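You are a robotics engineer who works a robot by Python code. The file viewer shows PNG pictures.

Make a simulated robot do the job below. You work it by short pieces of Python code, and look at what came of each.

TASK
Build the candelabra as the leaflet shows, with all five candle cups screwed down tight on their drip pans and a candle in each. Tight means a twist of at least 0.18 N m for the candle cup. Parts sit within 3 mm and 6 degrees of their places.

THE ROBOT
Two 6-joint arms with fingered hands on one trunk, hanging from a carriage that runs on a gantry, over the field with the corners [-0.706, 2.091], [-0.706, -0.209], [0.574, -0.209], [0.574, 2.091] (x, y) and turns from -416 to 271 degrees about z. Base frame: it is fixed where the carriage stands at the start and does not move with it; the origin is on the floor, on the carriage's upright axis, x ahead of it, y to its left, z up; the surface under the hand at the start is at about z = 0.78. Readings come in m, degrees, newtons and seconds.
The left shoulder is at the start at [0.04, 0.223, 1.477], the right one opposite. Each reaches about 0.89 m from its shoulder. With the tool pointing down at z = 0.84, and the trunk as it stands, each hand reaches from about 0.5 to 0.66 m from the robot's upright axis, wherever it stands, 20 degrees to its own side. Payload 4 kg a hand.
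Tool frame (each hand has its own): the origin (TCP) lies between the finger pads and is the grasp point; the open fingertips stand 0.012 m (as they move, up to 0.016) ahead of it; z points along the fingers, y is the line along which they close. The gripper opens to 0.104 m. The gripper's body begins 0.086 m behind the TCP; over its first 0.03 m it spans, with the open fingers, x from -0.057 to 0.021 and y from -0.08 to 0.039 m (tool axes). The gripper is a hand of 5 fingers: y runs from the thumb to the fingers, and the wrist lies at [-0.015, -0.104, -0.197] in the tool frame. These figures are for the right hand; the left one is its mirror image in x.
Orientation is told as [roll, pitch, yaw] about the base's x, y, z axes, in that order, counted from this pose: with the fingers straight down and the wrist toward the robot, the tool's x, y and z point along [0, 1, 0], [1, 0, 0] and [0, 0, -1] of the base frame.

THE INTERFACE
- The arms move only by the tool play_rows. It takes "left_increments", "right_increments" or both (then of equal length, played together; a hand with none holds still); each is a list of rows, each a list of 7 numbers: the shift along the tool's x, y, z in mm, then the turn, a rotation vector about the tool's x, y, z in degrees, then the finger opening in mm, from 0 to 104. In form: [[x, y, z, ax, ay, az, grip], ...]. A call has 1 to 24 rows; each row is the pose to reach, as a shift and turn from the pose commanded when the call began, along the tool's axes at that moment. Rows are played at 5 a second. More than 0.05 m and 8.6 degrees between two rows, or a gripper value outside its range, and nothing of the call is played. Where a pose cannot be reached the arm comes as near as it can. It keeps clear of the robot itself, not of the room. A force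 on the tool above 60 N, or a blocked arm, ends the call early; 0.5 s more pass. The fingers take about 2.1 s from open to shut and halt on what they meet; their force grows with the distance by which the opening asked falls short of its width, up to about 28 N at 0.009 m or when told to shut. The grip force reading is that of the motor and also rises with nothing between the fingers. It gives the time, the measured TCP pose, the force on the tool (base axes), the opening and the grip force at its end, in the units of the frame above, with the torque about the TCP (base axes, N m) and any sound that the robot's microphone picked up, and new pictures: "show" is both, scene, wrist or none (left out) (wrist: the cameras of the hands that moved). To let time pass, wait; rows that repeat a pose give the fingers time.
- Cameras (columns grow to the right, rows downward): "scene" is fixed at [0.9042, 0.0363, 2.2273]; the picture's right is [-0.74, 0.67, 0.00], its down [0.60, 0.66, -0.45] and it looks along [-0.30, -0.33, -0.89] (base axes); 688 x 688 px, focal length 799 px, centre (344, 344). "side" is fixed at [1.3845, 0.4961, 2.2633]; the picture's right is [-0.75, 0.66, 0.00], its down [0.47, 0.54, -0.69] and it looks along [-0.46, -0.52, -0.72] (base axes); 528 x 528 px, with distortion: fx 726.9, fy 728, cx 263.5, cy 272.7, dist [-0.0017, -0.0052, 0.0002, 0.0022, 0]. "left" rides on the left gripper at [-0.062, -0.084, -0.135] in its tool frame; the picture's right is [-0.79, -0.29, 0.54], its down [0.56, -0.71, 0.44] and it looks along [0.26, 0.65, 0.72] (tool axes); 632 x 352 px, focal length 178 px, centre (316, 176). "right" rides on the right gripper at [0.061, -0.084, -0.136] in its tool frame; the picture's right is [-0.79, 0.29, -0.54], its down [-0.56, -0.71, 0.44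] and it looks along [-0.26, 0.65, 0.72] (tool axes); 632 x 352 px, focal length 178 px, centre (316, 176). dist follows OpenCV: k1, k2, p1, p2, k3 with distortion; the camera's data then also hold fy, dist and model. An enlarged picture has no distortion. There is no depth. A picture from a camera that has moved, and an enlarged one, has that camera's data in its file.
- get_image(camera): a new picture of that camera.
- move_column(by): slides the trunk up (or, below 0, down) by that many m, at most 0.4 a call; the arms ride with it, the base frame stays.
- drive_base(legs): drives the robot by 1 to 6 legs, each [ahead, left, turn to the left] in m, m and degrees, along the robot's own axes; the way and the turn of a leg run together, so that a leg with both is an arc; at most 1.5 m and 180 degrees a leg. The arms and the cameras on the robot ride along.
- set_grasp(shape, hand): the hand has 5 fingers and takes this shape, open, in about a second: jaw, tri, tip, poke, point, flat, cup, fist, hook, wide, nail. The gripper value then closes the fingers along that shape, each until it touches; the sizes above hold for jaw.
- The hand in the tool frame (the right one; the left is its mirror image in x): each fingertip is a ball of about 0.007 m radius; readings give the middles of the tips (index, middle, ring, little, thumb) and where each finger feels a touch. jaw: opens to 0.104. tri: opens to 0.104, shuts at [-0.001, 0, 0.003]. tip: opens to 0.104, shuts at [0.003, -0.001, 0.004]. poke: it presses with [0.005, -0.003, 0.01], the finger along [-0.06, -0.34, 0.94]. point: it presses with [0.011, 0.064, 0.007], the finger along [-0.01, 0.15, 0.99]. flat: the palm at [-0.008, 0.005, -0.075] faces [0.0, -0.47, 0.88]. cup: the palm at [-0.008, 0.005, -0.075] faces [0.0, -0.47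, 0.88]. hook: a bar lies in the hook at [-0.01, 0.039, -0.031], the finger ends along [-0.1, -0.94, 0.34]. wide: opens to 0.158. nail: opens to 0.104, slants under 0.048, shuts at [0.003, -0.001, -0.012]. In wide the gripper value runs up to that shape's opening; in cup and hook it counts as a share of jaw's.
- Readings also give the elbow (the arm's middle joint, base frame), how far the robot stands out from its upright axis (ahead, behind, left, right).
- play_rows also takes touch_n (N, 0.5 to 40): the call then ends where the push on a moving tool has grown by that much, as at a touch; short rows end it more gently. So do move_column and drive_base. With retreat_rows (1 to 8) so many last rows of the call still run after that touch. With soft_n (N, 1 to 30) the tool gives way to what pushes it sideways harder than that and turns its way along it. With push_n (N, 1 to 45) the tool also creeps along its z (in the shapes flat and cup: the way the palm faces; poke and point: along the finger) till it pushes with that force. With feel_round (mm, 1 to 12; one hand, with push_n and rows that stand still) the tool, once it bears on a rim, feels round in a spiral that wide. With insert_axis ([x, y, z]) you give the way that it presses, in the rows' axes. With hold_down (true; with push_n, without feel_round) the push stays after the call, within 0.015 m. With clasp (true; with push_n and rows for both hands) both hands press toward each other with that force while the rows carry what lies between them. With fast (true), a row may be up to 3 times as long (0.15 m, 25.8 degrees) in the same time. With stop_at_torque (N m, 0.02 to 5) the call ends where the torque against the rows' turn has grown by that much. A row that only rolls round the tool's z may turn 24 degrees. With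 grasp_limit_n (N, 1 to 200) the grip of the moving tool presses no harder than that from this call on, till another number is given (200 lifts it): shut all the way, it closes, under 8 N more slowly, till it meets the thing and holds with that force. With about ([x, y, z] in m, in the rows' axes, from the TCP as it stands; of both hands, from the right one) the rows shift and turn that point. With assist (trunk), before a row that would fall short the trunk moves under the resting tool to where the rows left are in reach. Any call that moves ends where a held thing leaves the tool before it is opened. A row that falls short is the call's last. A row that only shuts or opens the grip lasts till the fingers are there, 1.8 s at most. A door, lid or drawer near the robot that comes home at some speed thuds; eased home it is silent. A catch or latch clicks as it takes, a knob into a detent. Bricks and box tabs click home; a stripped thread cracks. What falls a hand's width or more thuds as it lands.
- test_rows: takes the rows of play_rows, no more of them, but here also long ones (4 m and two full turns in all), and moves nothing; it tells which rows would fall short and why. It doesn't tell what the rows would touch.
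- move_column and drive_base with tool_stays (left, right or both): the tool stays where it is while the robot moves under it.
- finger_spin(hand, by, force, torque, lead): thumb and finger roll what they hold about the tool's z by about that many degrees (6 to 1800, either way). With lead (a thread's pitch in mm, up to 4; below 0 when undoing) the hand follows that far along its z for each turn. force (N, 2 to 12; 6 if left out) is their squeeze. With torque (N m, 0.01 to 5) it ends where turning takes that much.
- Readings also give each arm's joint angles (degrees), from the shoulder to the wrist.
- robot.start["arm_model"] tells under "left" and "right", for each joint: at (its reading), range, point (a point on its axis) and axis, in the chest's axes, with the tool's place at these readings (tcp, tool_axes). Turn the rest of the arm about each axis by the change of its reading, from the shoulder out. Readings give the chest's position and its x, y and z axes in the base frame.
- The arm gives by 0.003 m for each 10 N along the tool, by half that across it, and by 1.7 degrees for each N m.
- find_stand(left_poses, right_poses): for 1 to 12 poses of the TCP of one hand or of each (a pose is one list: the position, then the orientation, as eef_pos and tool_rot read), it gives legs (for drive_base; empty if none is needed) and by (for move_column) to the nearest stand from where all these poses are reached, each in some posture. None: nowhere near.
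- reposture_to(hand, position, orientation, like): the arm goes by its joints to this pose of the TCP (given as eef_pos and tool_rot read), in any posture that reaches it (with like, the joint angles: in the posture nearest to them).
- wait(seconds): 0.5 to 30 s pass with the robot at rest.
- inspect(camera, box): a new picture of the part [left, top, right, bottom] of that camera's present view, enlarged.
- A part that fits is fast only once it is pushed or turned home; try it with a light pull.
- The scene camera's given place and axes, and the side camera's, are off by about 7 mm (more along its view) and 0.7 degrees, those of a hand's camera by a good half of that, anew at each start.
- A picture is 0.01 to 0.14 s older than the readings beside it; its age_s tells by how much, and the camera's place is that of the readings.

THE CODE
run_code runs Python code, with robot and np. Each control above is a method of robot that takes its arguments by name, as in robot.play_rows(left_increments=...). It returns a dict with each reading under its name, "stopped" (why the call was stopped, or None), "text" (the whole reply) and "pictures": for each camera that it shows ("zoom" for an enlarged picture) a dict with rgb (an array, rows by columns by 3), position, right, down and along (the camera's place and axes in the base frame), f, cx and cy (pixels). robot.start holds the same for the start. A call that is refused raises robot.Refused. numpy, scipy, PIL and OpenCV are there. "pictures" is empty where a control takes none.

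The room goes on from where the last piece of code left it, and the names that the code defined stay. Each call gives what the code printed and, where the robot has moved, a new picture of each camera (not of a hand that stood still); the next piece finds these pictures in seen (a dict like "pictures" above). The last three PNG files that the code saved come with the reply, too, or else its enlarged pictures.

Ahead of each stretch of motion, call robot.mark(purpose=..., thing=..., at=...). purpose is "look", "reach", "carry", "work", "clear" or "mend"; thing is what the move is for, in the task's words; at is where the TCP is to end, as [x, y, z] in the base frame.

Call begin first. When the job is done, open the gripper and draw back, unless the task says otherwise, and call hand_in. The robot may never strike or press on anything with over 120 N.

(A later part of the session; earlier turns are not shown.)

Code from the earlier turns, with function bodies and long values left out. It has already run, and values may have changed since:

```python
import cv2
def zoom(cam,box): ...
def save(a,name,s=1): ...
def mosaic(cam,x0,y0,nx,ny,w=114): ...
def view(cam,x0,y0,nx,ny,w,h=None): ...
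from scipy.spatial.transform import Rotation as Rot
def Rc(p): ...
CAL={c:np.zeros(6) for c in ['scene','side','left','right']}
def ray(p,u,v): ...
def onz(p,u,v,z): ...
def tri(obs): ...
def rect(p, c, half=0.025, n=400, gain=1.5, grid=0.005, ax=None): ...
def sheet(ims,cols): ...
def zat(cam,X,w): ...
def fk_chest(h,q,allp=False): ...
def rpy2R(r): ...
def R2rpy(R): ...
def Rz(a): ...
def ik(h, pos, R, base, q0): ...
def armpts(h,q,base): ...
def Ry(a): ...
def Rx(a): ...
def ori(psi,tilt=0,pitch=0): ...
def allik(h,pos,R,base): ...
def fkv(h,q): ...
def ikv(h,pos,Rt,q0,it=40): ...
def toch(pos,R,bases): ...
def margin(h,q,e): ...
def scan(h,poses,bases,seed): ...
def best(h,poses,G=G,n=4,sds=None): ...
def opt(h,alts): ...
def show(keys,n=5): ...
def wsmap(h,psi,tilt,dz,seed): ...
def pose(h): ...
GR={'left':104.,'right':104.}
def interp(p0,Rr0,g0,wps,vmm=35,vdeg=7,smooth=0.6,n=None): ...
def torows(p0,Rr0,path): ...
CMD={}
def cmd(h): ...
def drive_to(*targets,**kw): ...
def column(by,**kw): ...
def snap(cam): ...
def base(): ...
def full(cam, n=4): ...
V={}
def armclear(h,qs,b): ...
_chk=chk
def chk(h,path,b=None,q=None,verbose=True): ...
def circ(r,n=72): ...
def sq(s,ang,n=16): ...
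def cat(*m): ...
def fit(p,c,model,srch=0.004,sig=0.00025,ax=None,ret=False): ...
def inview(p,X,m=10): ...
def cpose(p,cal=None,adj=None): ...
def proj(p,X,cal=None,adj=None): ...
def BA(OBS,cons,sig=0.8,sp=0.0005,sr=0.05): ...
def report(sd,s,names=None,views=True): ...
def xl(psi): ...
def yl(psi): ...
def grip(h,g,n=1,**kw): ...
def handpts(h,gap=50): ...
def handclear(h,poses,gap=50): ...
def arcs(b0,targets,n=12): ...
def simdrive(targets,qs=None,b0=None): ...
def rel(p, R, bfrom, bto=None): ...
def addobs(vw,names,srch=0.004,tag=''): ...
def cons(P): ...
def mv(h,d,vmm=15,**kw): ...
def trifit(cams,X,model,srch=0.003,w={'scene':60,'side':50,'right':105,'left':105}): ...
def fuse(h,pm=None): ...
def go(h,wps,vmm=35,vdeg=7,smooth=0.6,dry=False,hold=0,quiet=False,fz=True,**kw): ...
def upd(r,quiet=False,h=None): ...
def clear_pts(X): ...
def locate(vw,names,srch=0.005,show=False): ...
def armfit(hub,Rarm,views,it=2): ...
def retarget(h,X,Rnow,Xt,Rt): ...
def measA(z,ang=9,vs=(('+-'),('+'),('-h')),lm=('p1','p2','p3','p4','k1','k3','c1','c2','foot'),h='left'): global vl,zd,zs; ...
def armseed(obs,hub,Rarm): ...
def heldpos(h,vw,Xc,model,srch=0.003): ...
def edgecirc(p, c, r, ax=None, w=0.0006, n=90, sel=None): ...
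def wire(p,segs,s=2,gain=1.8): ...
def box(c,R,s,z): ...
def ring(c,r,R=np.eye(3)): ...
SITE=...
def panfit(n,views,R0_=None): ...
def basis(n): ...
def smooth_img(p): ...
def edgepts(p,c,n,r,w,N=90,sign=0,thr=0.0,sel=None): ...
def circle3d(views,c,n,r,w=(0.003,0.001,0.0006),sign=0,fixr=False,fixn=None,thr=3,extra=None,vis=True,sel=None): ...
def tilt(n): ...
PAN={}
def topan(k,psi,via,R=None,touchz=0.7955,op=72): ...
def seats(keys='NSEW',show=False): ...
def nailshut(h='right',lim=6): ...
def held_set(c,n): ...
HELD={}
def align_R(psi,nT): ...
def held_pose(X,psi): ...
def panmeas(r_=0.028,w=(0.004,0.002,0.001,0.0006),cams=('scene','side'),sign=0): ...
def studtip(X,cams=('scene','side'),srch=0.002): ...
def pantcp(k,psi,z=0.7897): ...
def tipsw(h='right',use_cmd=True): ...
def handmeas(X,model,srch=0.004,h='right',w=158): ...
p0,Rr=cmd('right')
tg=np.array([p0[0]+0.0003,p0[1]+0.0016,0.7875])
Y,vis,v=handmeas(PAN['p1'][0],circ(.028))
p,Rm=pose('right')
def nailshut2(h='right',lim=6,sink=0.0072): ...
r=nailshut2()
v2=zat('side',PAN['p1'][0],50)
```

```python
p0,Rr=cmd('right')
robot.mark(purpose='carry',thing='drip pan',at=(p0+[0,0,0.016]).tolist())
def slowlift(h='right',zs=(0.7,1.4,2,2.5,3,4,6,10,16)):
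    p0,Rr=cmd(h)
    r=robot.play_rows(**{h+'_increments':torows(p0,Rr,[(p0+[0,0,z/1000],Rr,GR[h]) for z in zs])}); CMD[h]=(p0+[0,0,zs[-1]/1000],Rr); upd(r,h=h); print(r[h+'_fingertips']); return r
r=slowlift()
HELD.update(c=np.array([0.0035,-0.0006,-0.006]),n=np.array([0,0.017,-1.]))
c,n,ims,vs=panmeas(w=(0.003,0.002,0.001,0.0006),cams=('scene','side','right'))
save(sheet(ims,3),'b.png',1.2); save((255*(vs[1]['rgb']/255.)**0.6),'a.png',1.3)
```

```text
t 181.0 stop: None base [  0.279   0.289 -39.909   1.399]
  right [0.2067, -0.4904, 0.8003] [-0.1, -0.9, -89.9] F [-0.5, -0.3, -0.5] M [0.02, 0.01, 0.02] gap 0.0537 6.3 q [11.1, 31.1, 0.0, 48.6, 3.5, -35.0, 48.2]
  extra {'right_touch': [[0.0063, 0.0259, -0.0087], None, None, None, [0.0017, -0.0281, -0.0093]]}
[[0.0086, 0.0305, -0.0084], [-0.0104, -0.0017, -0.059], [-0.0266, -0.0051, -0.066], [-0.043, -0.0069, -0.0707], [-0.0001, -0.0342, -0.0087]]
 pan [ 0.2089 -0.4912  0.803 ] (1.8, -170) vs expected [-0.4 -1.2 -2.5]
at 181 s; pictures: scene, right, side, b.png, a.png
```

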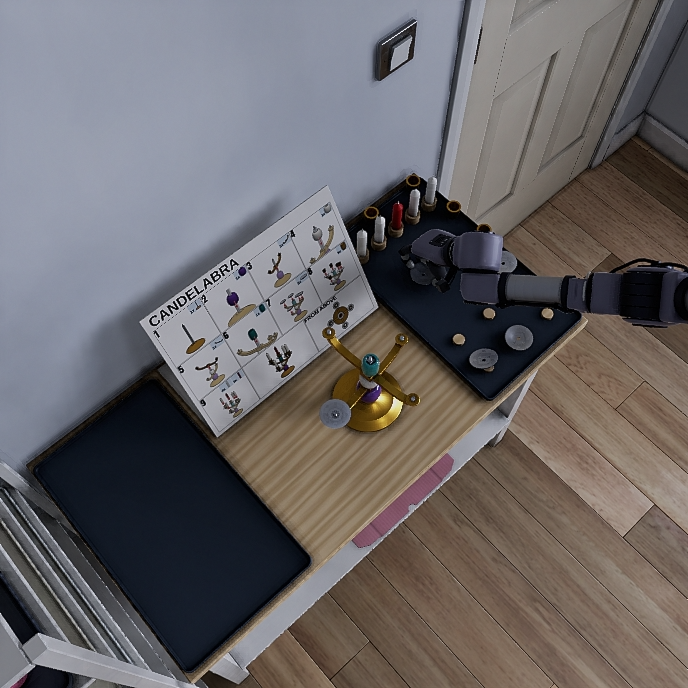

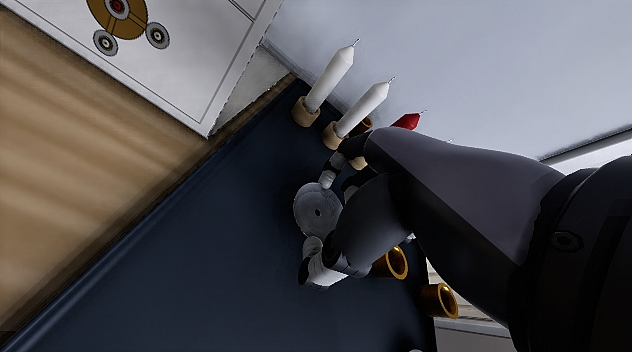

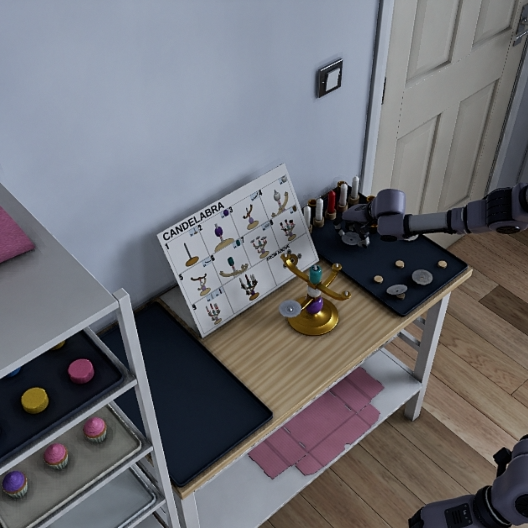

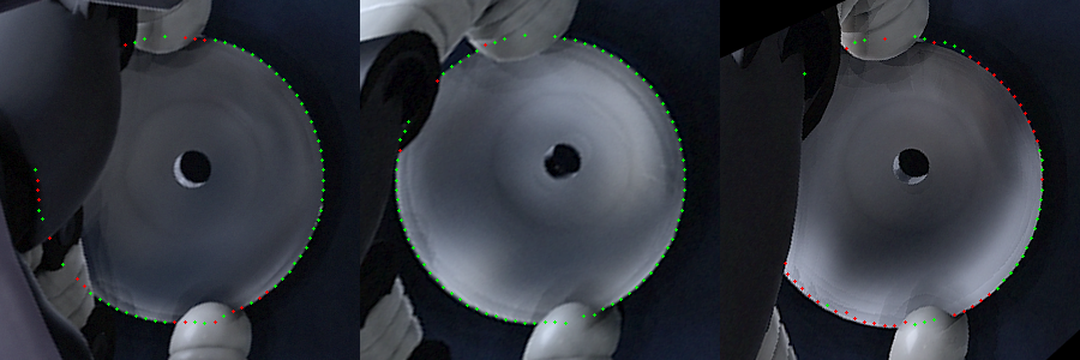

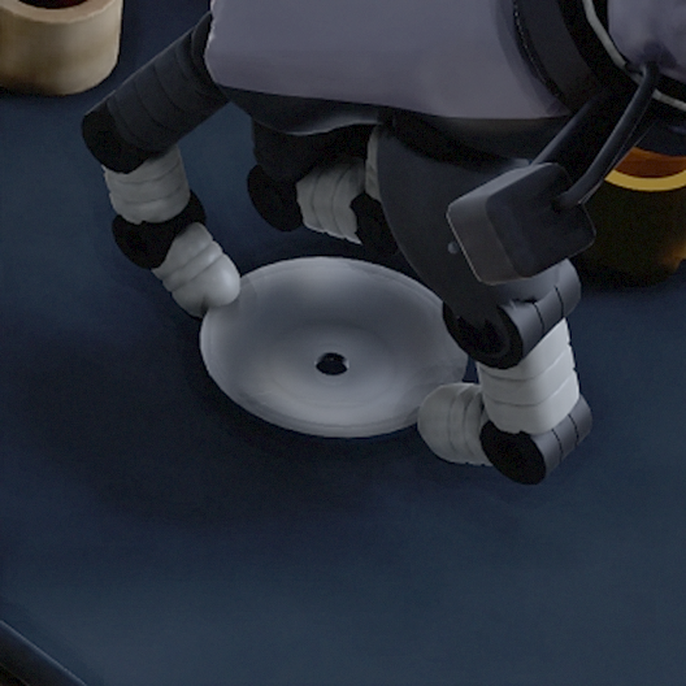

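```python
held_set(c,np.array([-0.02,-0.003,1.])/np.linalg.norm([-0.02,-0.003,1.]))
psi=-45
tg,R=held_pose(SITE['S']+[0,0,0.011+0.0072+0.007],psi); print(tg,R2rpy(R))
p0,Rr=cmd('right')
w=[(p0+[0,0.002,0.04],None,None,20),(np.array([0.25,-0.475,0.94]),ori(-80,0,-1)),(np.array([0.38,-0.465,1.01]),ori(-58,0,-1)),(tg+[-0.02,0,0.045],R),(tg+[0,0,0.02],R,None,15),(tg,R,None,10)]
pth=go('right',w,dry=True,vmm=30)
robot.mark(purpose='carry',thing='drip pan',at=tg.tolist())
r=go('right',w,vmm=30)
c,n,ims,vs=panmeas(w=(0.004,0.002,0.001,0.0006))
save(sheet(ims,2),'b.png',1.2); save(np.hstack([cv2.resize((255*(v['rgb']/255.)**0.7).astype(np.uint8),(600,600)) for v in vs]),'a.png')
```

```text
[ 0.4873 -0.4687  0.9582] [ -1.1462  -1.1309 -44.9887]
 chk 20 rows; margins [31, 35, 39, 43, 47, 50, 53, 54, 52, 49, 47, 45, 45, 46, 45, 44, 42, 42, 42, 41] q end [ 32.  19.  65.  17. -60.  -4.] max step 7.0 elbow [ 0.2482 -0.122   1.1404] wrist [ 0.4029 -0.4     1.1537]
 arm clearance {'wall': 0.232, 'shelf': 0.556, 'leaf': 0.161, 'cand': 0.083, 'table': 0.13}
 hand {'wall': 0.156, 'shelf': 0.513, 'leaf': 0.067, 'cand': 0.0, 'table': 0.003}
t 185.3 stop: None base [  0.279   0.289 -39.909   1.399]
  right [0.488, -0.4682, 0.9586] [-1.0, -1.2, -45.1] F [0.1, -0.3, 0.0] M [0.01, 0.03, -0.04] gap 0.0537 6.0 q [32.3, 19.1, 0.0, 64.7, 17.4, -60.1, -3.5]
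  extra {'right_touch': [[0.007, 0.0254, -0.0078], None, None, None, [0.0015, -0.028, -0.0088]]}
  cmd [ 0.4874 -0.4686  0.9583]
 pan [ 0.4885 -0.4678  0.962 ] (0.5, 34) vs expected [-1.5 -1.1  0.2]
at 185 s; pictures: scene, right, side, b.png, a.png
```

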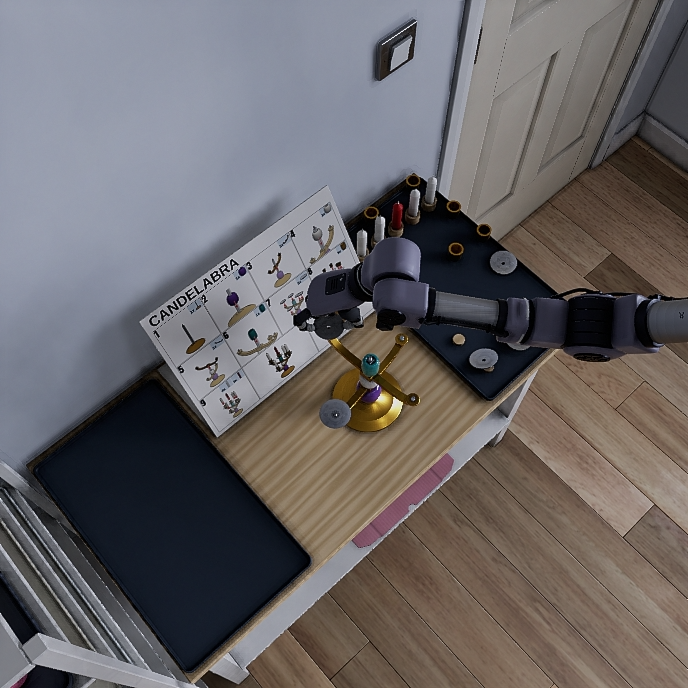

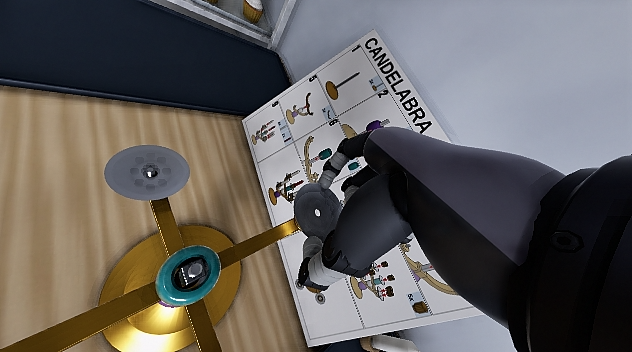

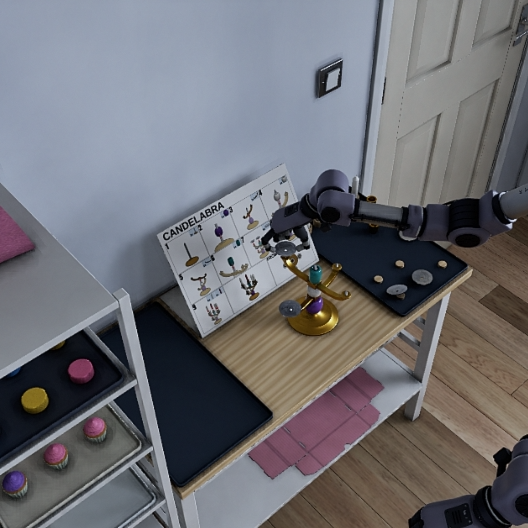

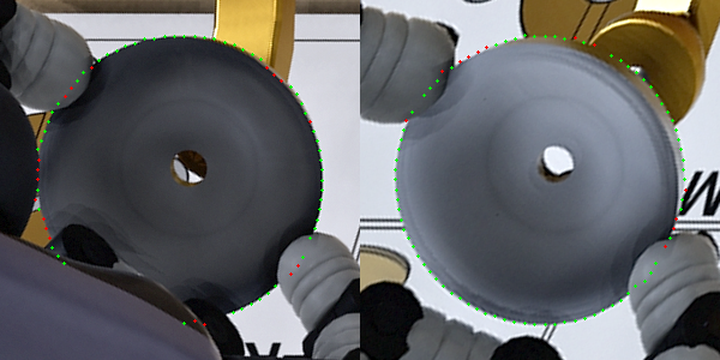

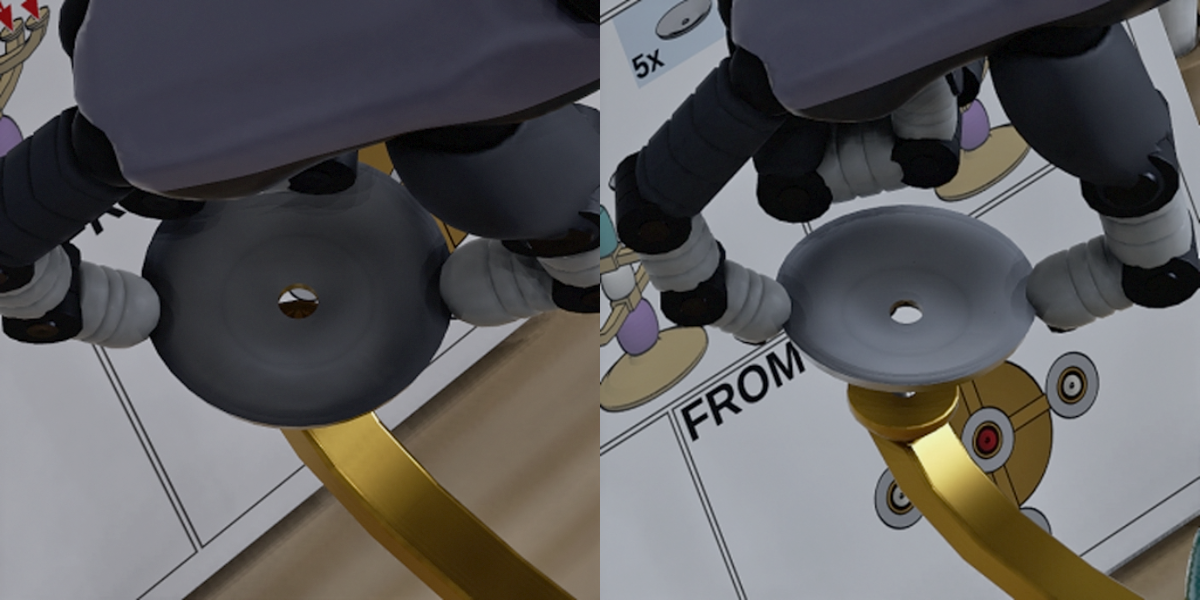

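```python
def holemeas(c,vs):
    obs,ims,_=trifit(vs,c-[0,0,0.0045],circ(0.0035),0.0015); X,e=tri(obs); print(' hole',X,(e*1000).round(2)); return X,ims
def pandown(c,seat,extra=0.0015):
    p0,Rr=cmd('right'); d=np.array(seat)+[0,0,0.0072]-c; print(' move',(d*1000).round(1))
    tg=p0+d-[0,0,extra]
    robot.mark(purpose='carry',thing='drip pan',at=tg.tolist())
    r=go('right',[(p0+[d[0],d[1],-0.004],None,None,4),(tg,None,None,3.5)],touch_n=1.5,smooth=0.3)
    return r
X,ims=holemeas(c,vs)
held_set(c,n)
r=pandown(c,[0.4896,-0.4670,0.9360])
c,n,ims,vs=panmeas(w=(0.0015,0.001,0.0006))
save(np.hstack([cv2.resize((255*(v['rgb']/255.)**0.7).astype(np.uint8),(600,600)) for v in vs]),'a.png')
```

```text
scene [ 0.4892 -0.4667  0.9575] 2.68
   side [ 0.4885 -0.4681  0.9575] 3.6
 hole [ 0.4904 -0.4657  0.9604] [0.27 0.27]
 move [  1.1   0.8 -18.8]
t 187.2 stop: None base [  0.279   0.289 -39.909   1.399]
  right [0.4879, -0.4687, 0.9386] [-1.0, -1.2, -45.1] F [-0.6, -0.4, 0.0] M [-0.01, -0.02, -0.04] gap 0.0527 6.4 q [32.4, 18.3, 0.0, 61.1, 17.1, -56.6, -4.4]
  extra {'right_touch': [[0.0075, 0.0256, -0.0086], None, None, None, [0.0005, -0.0278, -0.0089]]}
  cmd [ 0.4884 -0.468   0.9381]
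 pan [ 0.4889 -0.4675  0.9415] (3.3, 89) vs expected [-0.6 -0.3 -0.3]
at 187 s; pictures: scene, right, side, a.png
```

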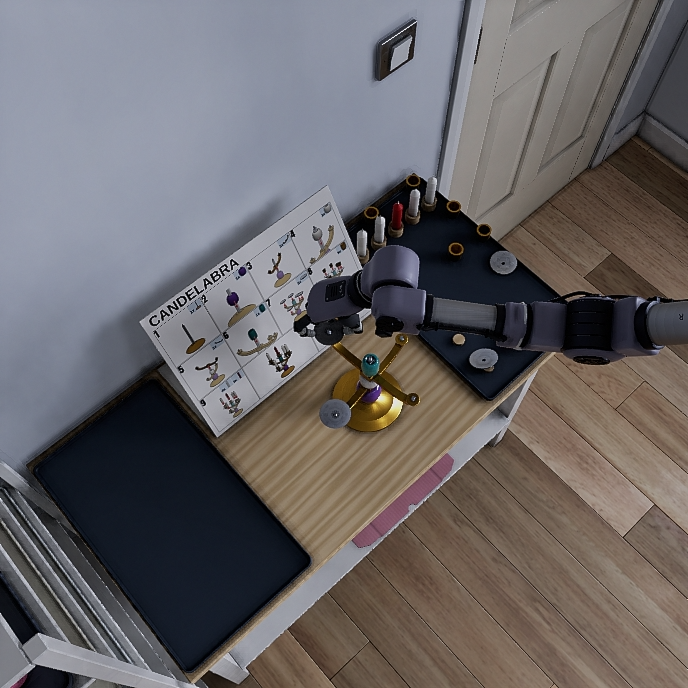

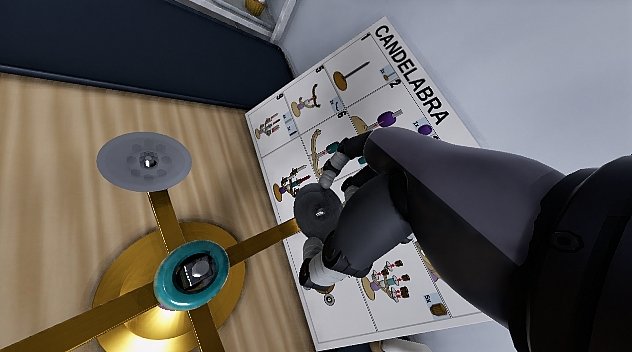

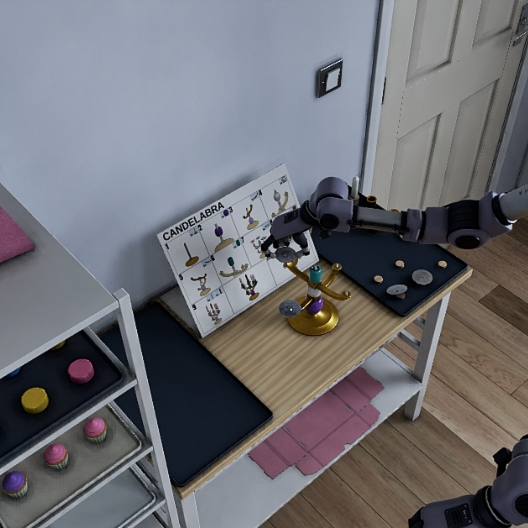

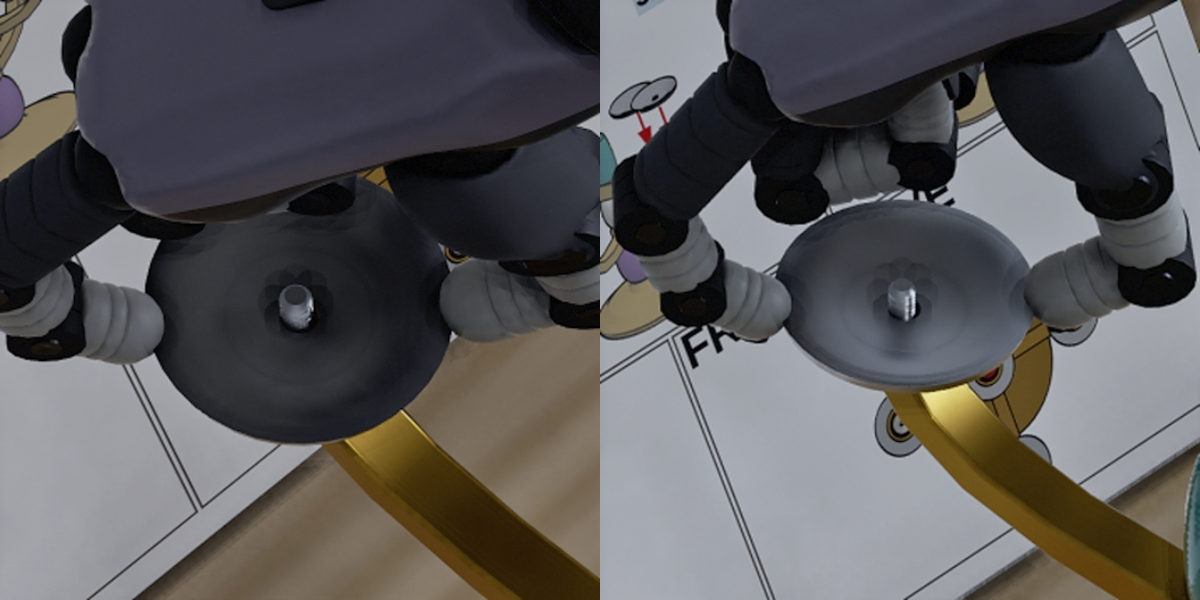

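```python
p0,R0_=cmd('right')
tg=p0+np.array([0.0053,0.0009,0.0015])
robot.mark(purpose='work',thing='upper arm',at=tg.tolist())
r=go('right',[(p0+[0.001,0.0002,0.0013],None,None,2.5),(tg,None,None,2.5)],smooth=0.3)
zs,zd,ims=seats('NW')
Xs,ims2,vs=studtip(np.array([0.494,-0.4666,0.947]),srch=0.003)
c,n,ims3,vs=panmeas(w=(0.0015,0.001,0.0006))
save(sheet(ims+ims2+ims3,4),'c.png')
```

```text
t 188.3 stop: None base [  0.279   0.289 -39.909   1.399]
  right [0.4928, -0.468, 0.9394] [-1.1, -1.1, -45.1] F [-0.3, 0.0, -0.8] M [-0.01, 0.01, 0.02] gap 0.0527 6.2 q [32.8, 17.9, 0.0, 60.7, 16.6, -56.6, -4.3]
  extra {'right_touch': [[0.0065, 0.0254, -0.0089], None, None, None, [0.0013, -0.0281, -0.0073]]}
  cmd [ 0.4935 -0.4673  0.9396]
N [ 0.4636 -0.2727  0.9354] [0.1 0.1] scene at z [ 0.4639 -0.2724  0.9365] angle 98.65
W [ 0.3815 -0.3857  0.8872] [0.09 0.09] scene at z [ 0.3815 -0.3856  0.8875] angle -170.77
   scene [ 0.4934 -0.4661  0.947 ] 2.95
   side [ 0.4944 -0.4658  0.947 ] 2.18
 tip [ 0.493  -0.4669  0.9453] [0.24 0.24] scene@z [ 0.4934 -0.4661  0.947 ] angle -81.32 r 0.0974
 pan [ 0.4928 -0.4666  0.9426] (4.4, 88) vs expected [-1.8 -0.2 -0.7]
at 188 s; pictures: scene, right, side, c.png
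```

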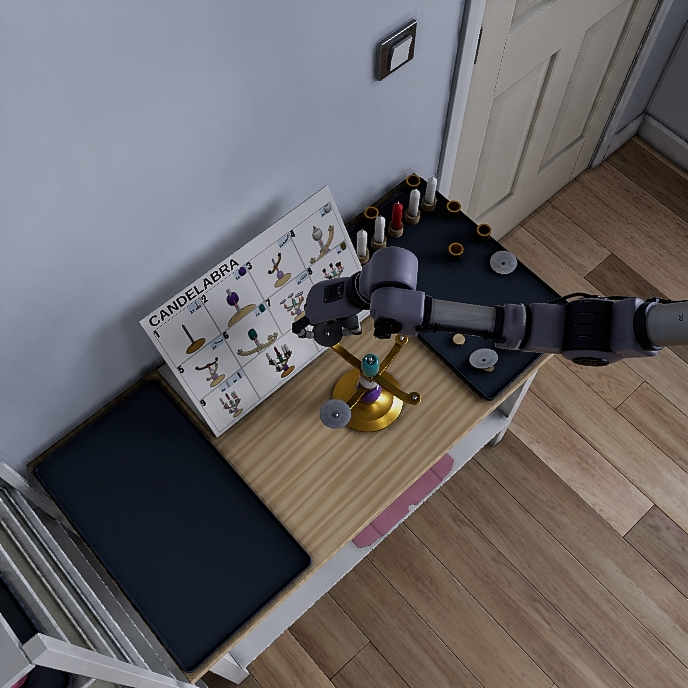

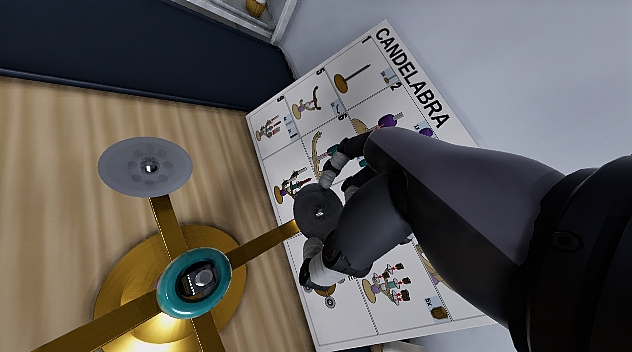

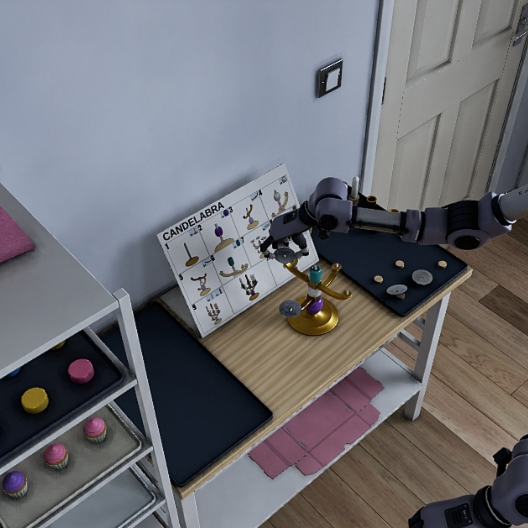

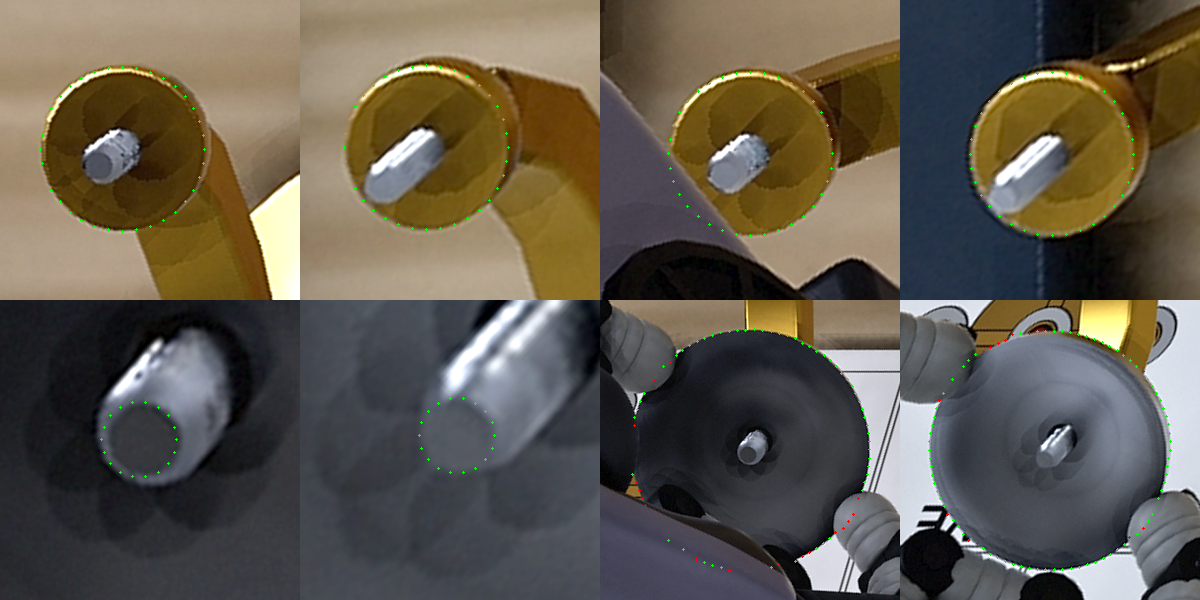

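```python
def ori_n(psi,n,frac=1.0,pitch=-1):
    R=ori(psi,0,pitch); ax=np.cross([0,0,1.],n); s=np.linalg.norm(ax)
    return Rot.from_rotvec(ax/max(s,1e-9)*np.arcsin(s)*frac).as_matrix()@R
p0,Rr=cmd('right')
c5,n5,_=PAN['p5']
for psi in (-10,-20,-30,-40):
  for fr in (0.3,0.6,1):
    R=ori_n(psi,n5,fr); tg=c5-R@np.array([0.004,-0.0008,-0.006])
    path=interp(p0,Rr,61,[(p0+[0,0,0.06],),(np.array([0.33,-0.36,1.02]),),(tg-R[:,2]*0.08,R),(tg,R)])
    ms,qs,el=_chk('right',path,base(),None,False); print(psi,fr,int(min(ms)),int(ms[-1]),np.round(qs[-1]))
```

```text
-10 0.3 29 42 [-14.  41.  83.  78. -47. -51.]
-10 0.6 29 50 [ -9.  41.  75.  86. -55. -55.]
-10 1 30 45 [  1.  40.  61.  92. -67. -60.]
-20 0.3 29 36 [-17.  39.  87.  69. -41. -36.]
-20 0.6 29 43 [-13.  41.  81.  79. -48. -40.]
-20 1 30 54 [ -5.  40.  69.  88. -60. -45.]
-30 0.3 28 32 [-20.  37.  90.  56. -38. -19.]
-30 0.6 29 38 [-16.  39.  86.  68. -44. -24.]
-30 1 30 48 [ -9.  40.  76.  80. -54. -29.]
-40 0.3 28 31 [-21.  34.  92.  42. -37.  -1.]
-40 0.6 29 36 [-18.  37.  89.  55. -42.  -6.]
-40 1 30 45 [-12.  39.  81.  70. -50. -13.]
at 188 s; pictures: none, as the robot has not moved
```

```python
print(list(V.keys()))
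v=zat('side',np.array([0.2,-0.27,0.79]),105); v1=zat('scene',np.array([0.2,-0.27,0.79]),140)
save(np.hstack([rect(v,[0.2,-0.27,0.791],0.11,700,gain=2,grid=0.01),rect(v1,[0.2,-0.27,0.791],0.11,700,gain=2,grid=0.01)]),'a.png')
for psi in (-50,-70,-90,-110):
    R=ori(psi,0,-1); tg=pantcp('p4',psi,0.791)
    path=interp(p0,Rr,61,[(p0+[0,0,0.06],),(np.array([0.33,-0.36,1.02]),),(tg-R[:,2]*0.08,R),(tg,R)])
    ms,qs,el=_chk('right',path,base(),None,False); print(psi,int(min(ms)),int(ms[-1]),np.round(qs[-1]))
```

```text
['r1', 'r2', 'r3', 'r4', 'r5', 'l1', 'r6', 'l2', 'r7', 'r8']
-50 15 15 [-37.  36.  94.  12. -20.  31.]
-70 20 25 [-35.  31.  93. -11. -30.  62.]
-90 25 34 [-32.  26.  94. -19. -45.  79.]
-110 25 39 [-27.  21.  93. -22. -60.  91.]
at 188 s; pictures: a.png
```

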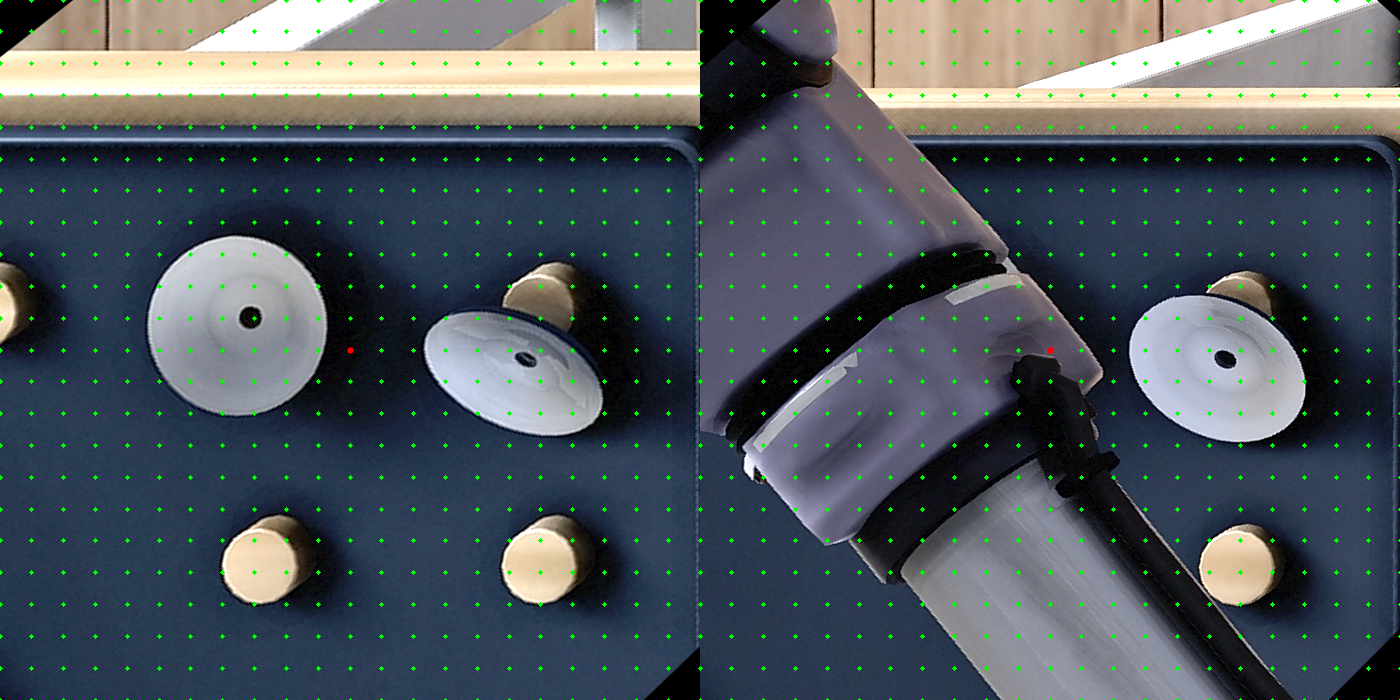

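```python
p0,Rr=cmd('right'); psi=-80; R=ori(psi,0,-1); tg=pantcp('p4',psi,0.797)
robot.mark(purpose='clear',thing='drip pan',at=(p0+[0,0,0.06]).tolist())
r=grip('right',61,grasp_limit_n=200)
w=[(p0+[0,0,0.018],None,None,12),(p0+[-0.005,0.003,0.07],),(np.array([0.36,-0.39,1.02]),ori(-60,0,-1)),(tg+[0.04,-0.025,0.13],R),(tg+[0,0,0.055],R),(tg+[0,0,0.014],R,None,20)]
pth=go('right',w,dry=True)
robot.mark(purpose='reach',thing='drip pan',at=tg.tolist())
r=go('right',w)
Y,vis,v=handmeas(PAN['p4'][0],circ(.028)); p,Rm=pose('right'); print('tool coords (reading)',Rm.T@(Y-p)); print(r['right_fingertips'])
zs,zd,ims=seats('NW')
save(zs['rgb'],'a.png'); save(vis,'b.png')
```

```text
t 189.8 stop: None base [  0.279   0.289 -39.909   1.399]
  right [0.4929, -0.4679, 0.9394] [-1.0, -1.1, -45.1] F [0.1, 0.1, -0.16] M [0.0, -0.03, 0.02] gap 0.0611 0.0 q [32.8, 17.9, 0.0, 60.7, 16.6, -56.6, -4.2]
  tips [[0.0081, 0.0355, -0.003], [-0.0106, -0.0042, -0.0477], [-0.0259, -0.0067, -0.0573], [-0.0421, -0.0095, -0.0638], [0.0, -0.0381, -0.004]]
 chk 20 rows; margins [40, 41, 41, 43, 43, 41, 40, 38, 33, 30, 27, 26, 25, 25, 26, 25, 25, 27, 29, 30] q end [-36.  31.  98. -14. -40.  73.] max step 9.0 elbow [-0.0604  0.0531  1.1419] wrist [ 0.1321 -0.1565  1.0064]
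 arm clearance {'wall': 0.234, 'shelf': 0.549, 'leaf': 0.175, 'cand': 0.075, 'table': 0.136}
 hand {'wall': 0.157, 'shelf': 0.507, 'leaf': 0.061, 'cand': 0.0, 'table': 0.009}
t 194.3 stop: None base [  0.279   0.289 -39.909   1.399]
  right [0.167, -0.2605, 0.8118] [0.0, -1.3, -80.0] F [-0.6, 0.2, -0.4] M [0.0, 0.0, -0.01] gap 0.0611 0.0 q [-36.2, 30.8, 0.0, 98.5, -14.4, -40.4, 73.0]
  cmd [ 0.1659 -0.2602  0.8112]
 hand cam [ 0.1694 -0.2585  0.797 ] diff [-0.   0.4  0. ] score 4.2
tool coords (reading) [ 0.0027 -0.0018  0.0148]
[[0.0081, 0.0355, -0.003], [-0.0108, -0.004, -0.0469], [-0.0255, -0.0069, -0.0551], [-0.042, -0.0099, -0.0624], [0.0, -0.0381, -0.004]]
N [ 0.4636 -0.273   0.9361] [0.23 0.23] scene at z [ 0.4639 -0.2731  0.9365] angle 98.71
W [ 0.3816 -0.3862  0.8873] [0.09 0.09] scene at z [ 0.3816 -0.3861  0.8875] angle -170.5
at 194 s; pictures: scene, right, side, a.png, b.png
```

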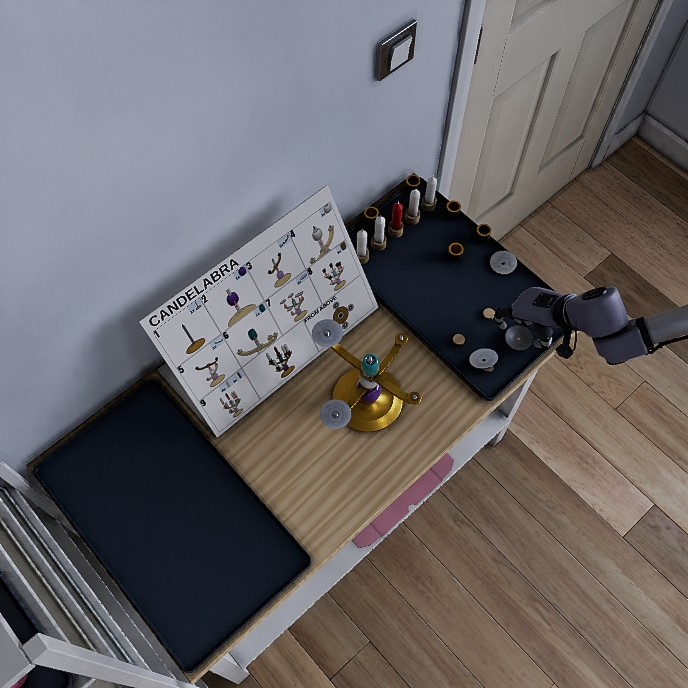

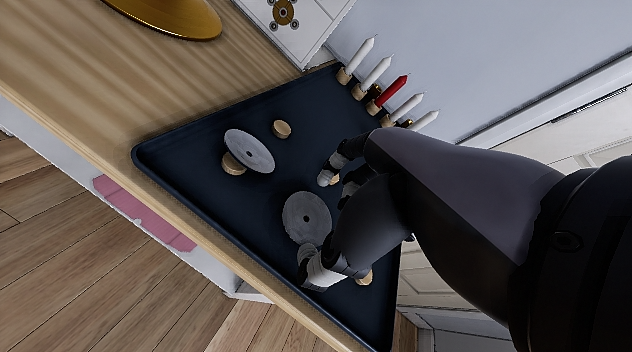

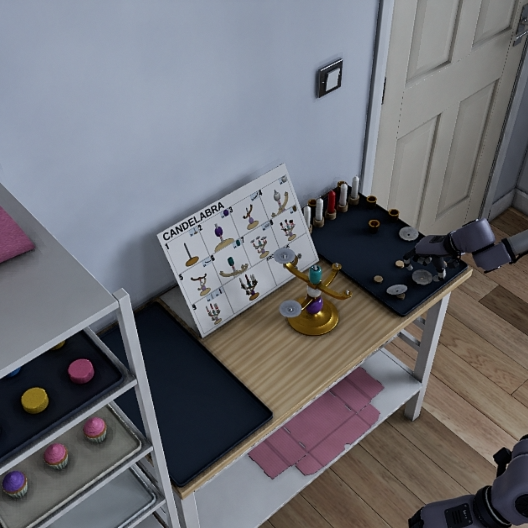

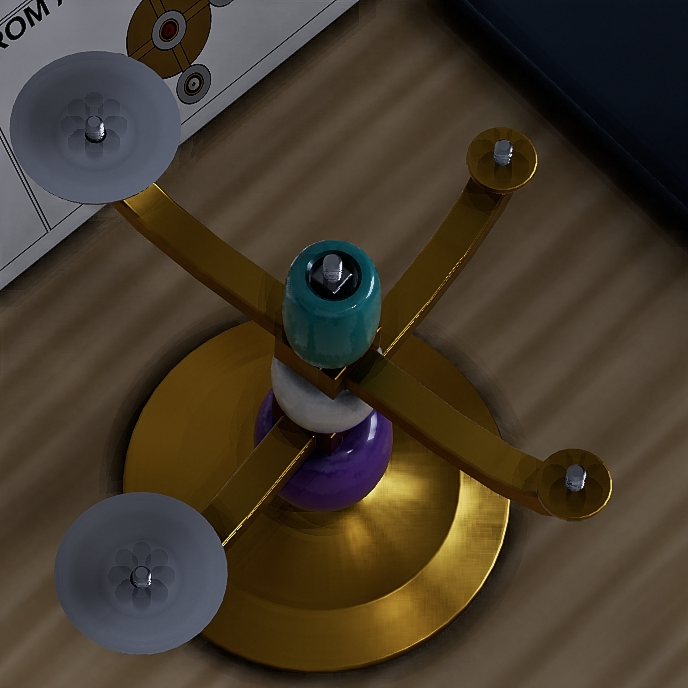

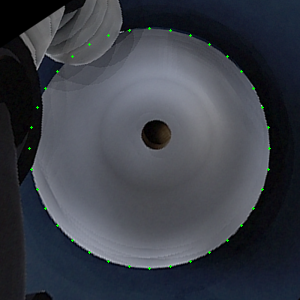

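```python
p0,Rr=cmd('right'); tg=p0-0.0008*xl(-80)-0.0005*yl(-80); tg[2]=0.7965
robot.mark(purpose='reach',thing='drip pan',at=(tg-[0,0,0.005]).tolist())
r=go('right',[(tg,None,None,5)],touch_n=2,smooth=0.3)
if not r['stopped']:
    r=nailshut2(sink=0.0048)
v2=zat('side',PAN['p4'][0],50); v1=zat('scene',PAN['p4'][0],60)
def two(vs,name='a.png',g=0.65): save(np.hstack([cv2.resize((255*(v['rgb']/255.)**g).astype(np.uint8),(600,int(600*v['rgb'].shape[0]/v['rgb'].shape[1]))) for v in vs]),name)
two([v1,v2])
```

```text
t 195.6 stop: None base [  0.279   0.289 -39.909   1.399]
  right [0.1657, -0.2598, 0.7963] [0.0, -1.3, -80.0] F [0.3, -0.2, -0.5] M [0.03, -0.02, 0.02] gap 0.0611 0.1 q [-34.5, 28.9, 0.0, 94.8, -15.6, -38.0, 72.5]
  cmd [ 0.1651 -0.2598  0.7965]
t 198.2 stop: None base [  0.279   0.289 -39.909   1.399]
  right [0.1649, -0.2617, 0.7918] [0.0, -1.3, -80.1] F [-0.16, -0.26, 1.2] M [0.01, 0.02, 0.01] gap 0.0579 6.2 q [-33.9, 28.3, 0.0, 93.5, -16.0, -37.2, 72.2]
  extra {'right_touch': [[0.0091, 0.0274, -0.0047], None, None, None, [-0.0014, -0.0283, -0.0059]]}
[[0.0095, 0.032, -0.0045], [-0.0099, -0.002, -0.0575], [-0.0268, -0.004, -0.0654], [-0.0435, -0.0074, -0.071], [-0.0005, -0.0338, -0.0054]]
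at 198 s; pictures: scene, right, side, a.png
```

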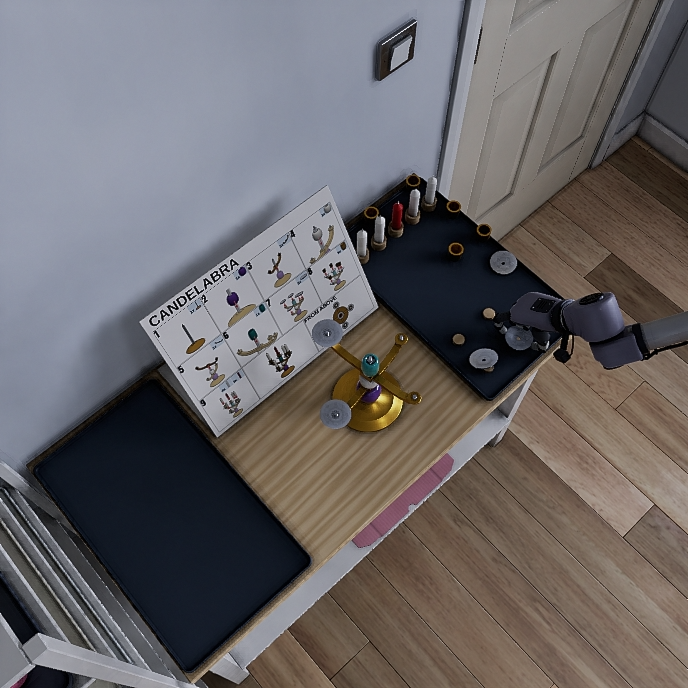

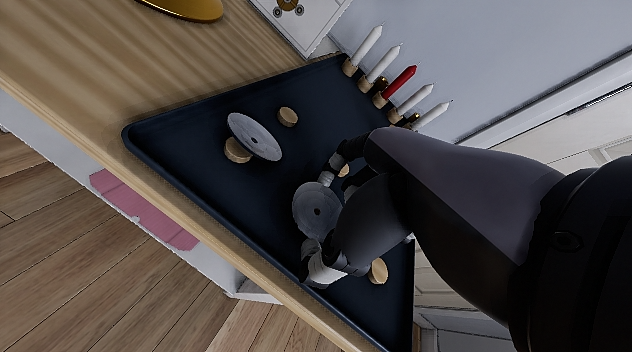

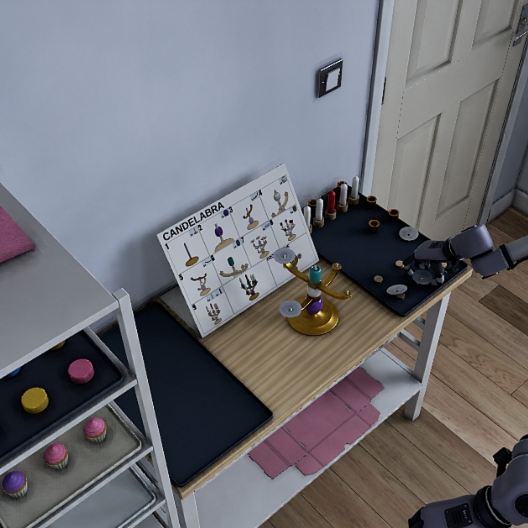

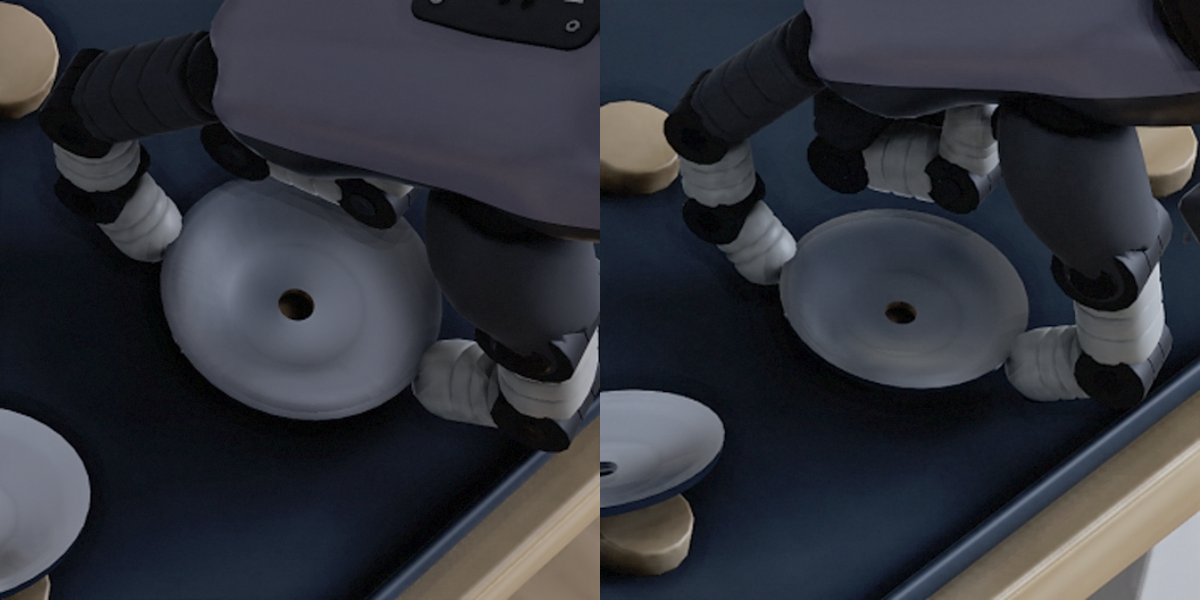

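```python
p0,Rr=cmd('right'); held_set(PAN['p4'][0],np.array([0,0,1.]))
robot.mark(purpose='carry',thing='drip pan',at=(p0+[0,0,0.02]).tolist())
r=slowlift(zs=(1,3,6,11,18))
c,n,ims,vs=panmeas(w=(0.003,0.002,0.001,0.0006)); two(vs); save(sheet(ims,2),'b.png')
```

```text
t 199.7 stop: None base [  0.279   0.289 -39.909   1.399]
  right [0.1657, -0.2599, 0.8097] [0.0, -1.3, -80.0] F [-0.1, -0.9, -0.3] M [0.0, 0.0, 0.01] gap 0.0579 6.3 q [-36.1, 30.6, 0.0, 97.9, -14.6, -39.9, 73.2]
  extra {'right_touch': [[0.0094, 0.0264, -0.0048], None, None, None, [-0.0012, -0.0282, -0.0063]]}
[[0.0095, 0.032, -0.0045], [-0.0099, -0.002, -0.0575], [-0.0268, -0.004, -0.0654], [-0.0435, -0.0074, -0.071], [-0.0005, -0.0338, -0.0054]]
 pan [ 0.1694 -0.2586  0.8149] (0.3, -162) vs expected [-0.1  0.3 -0.1]
at 200 s; pictures: scene, right, side, a.png, b.png
```

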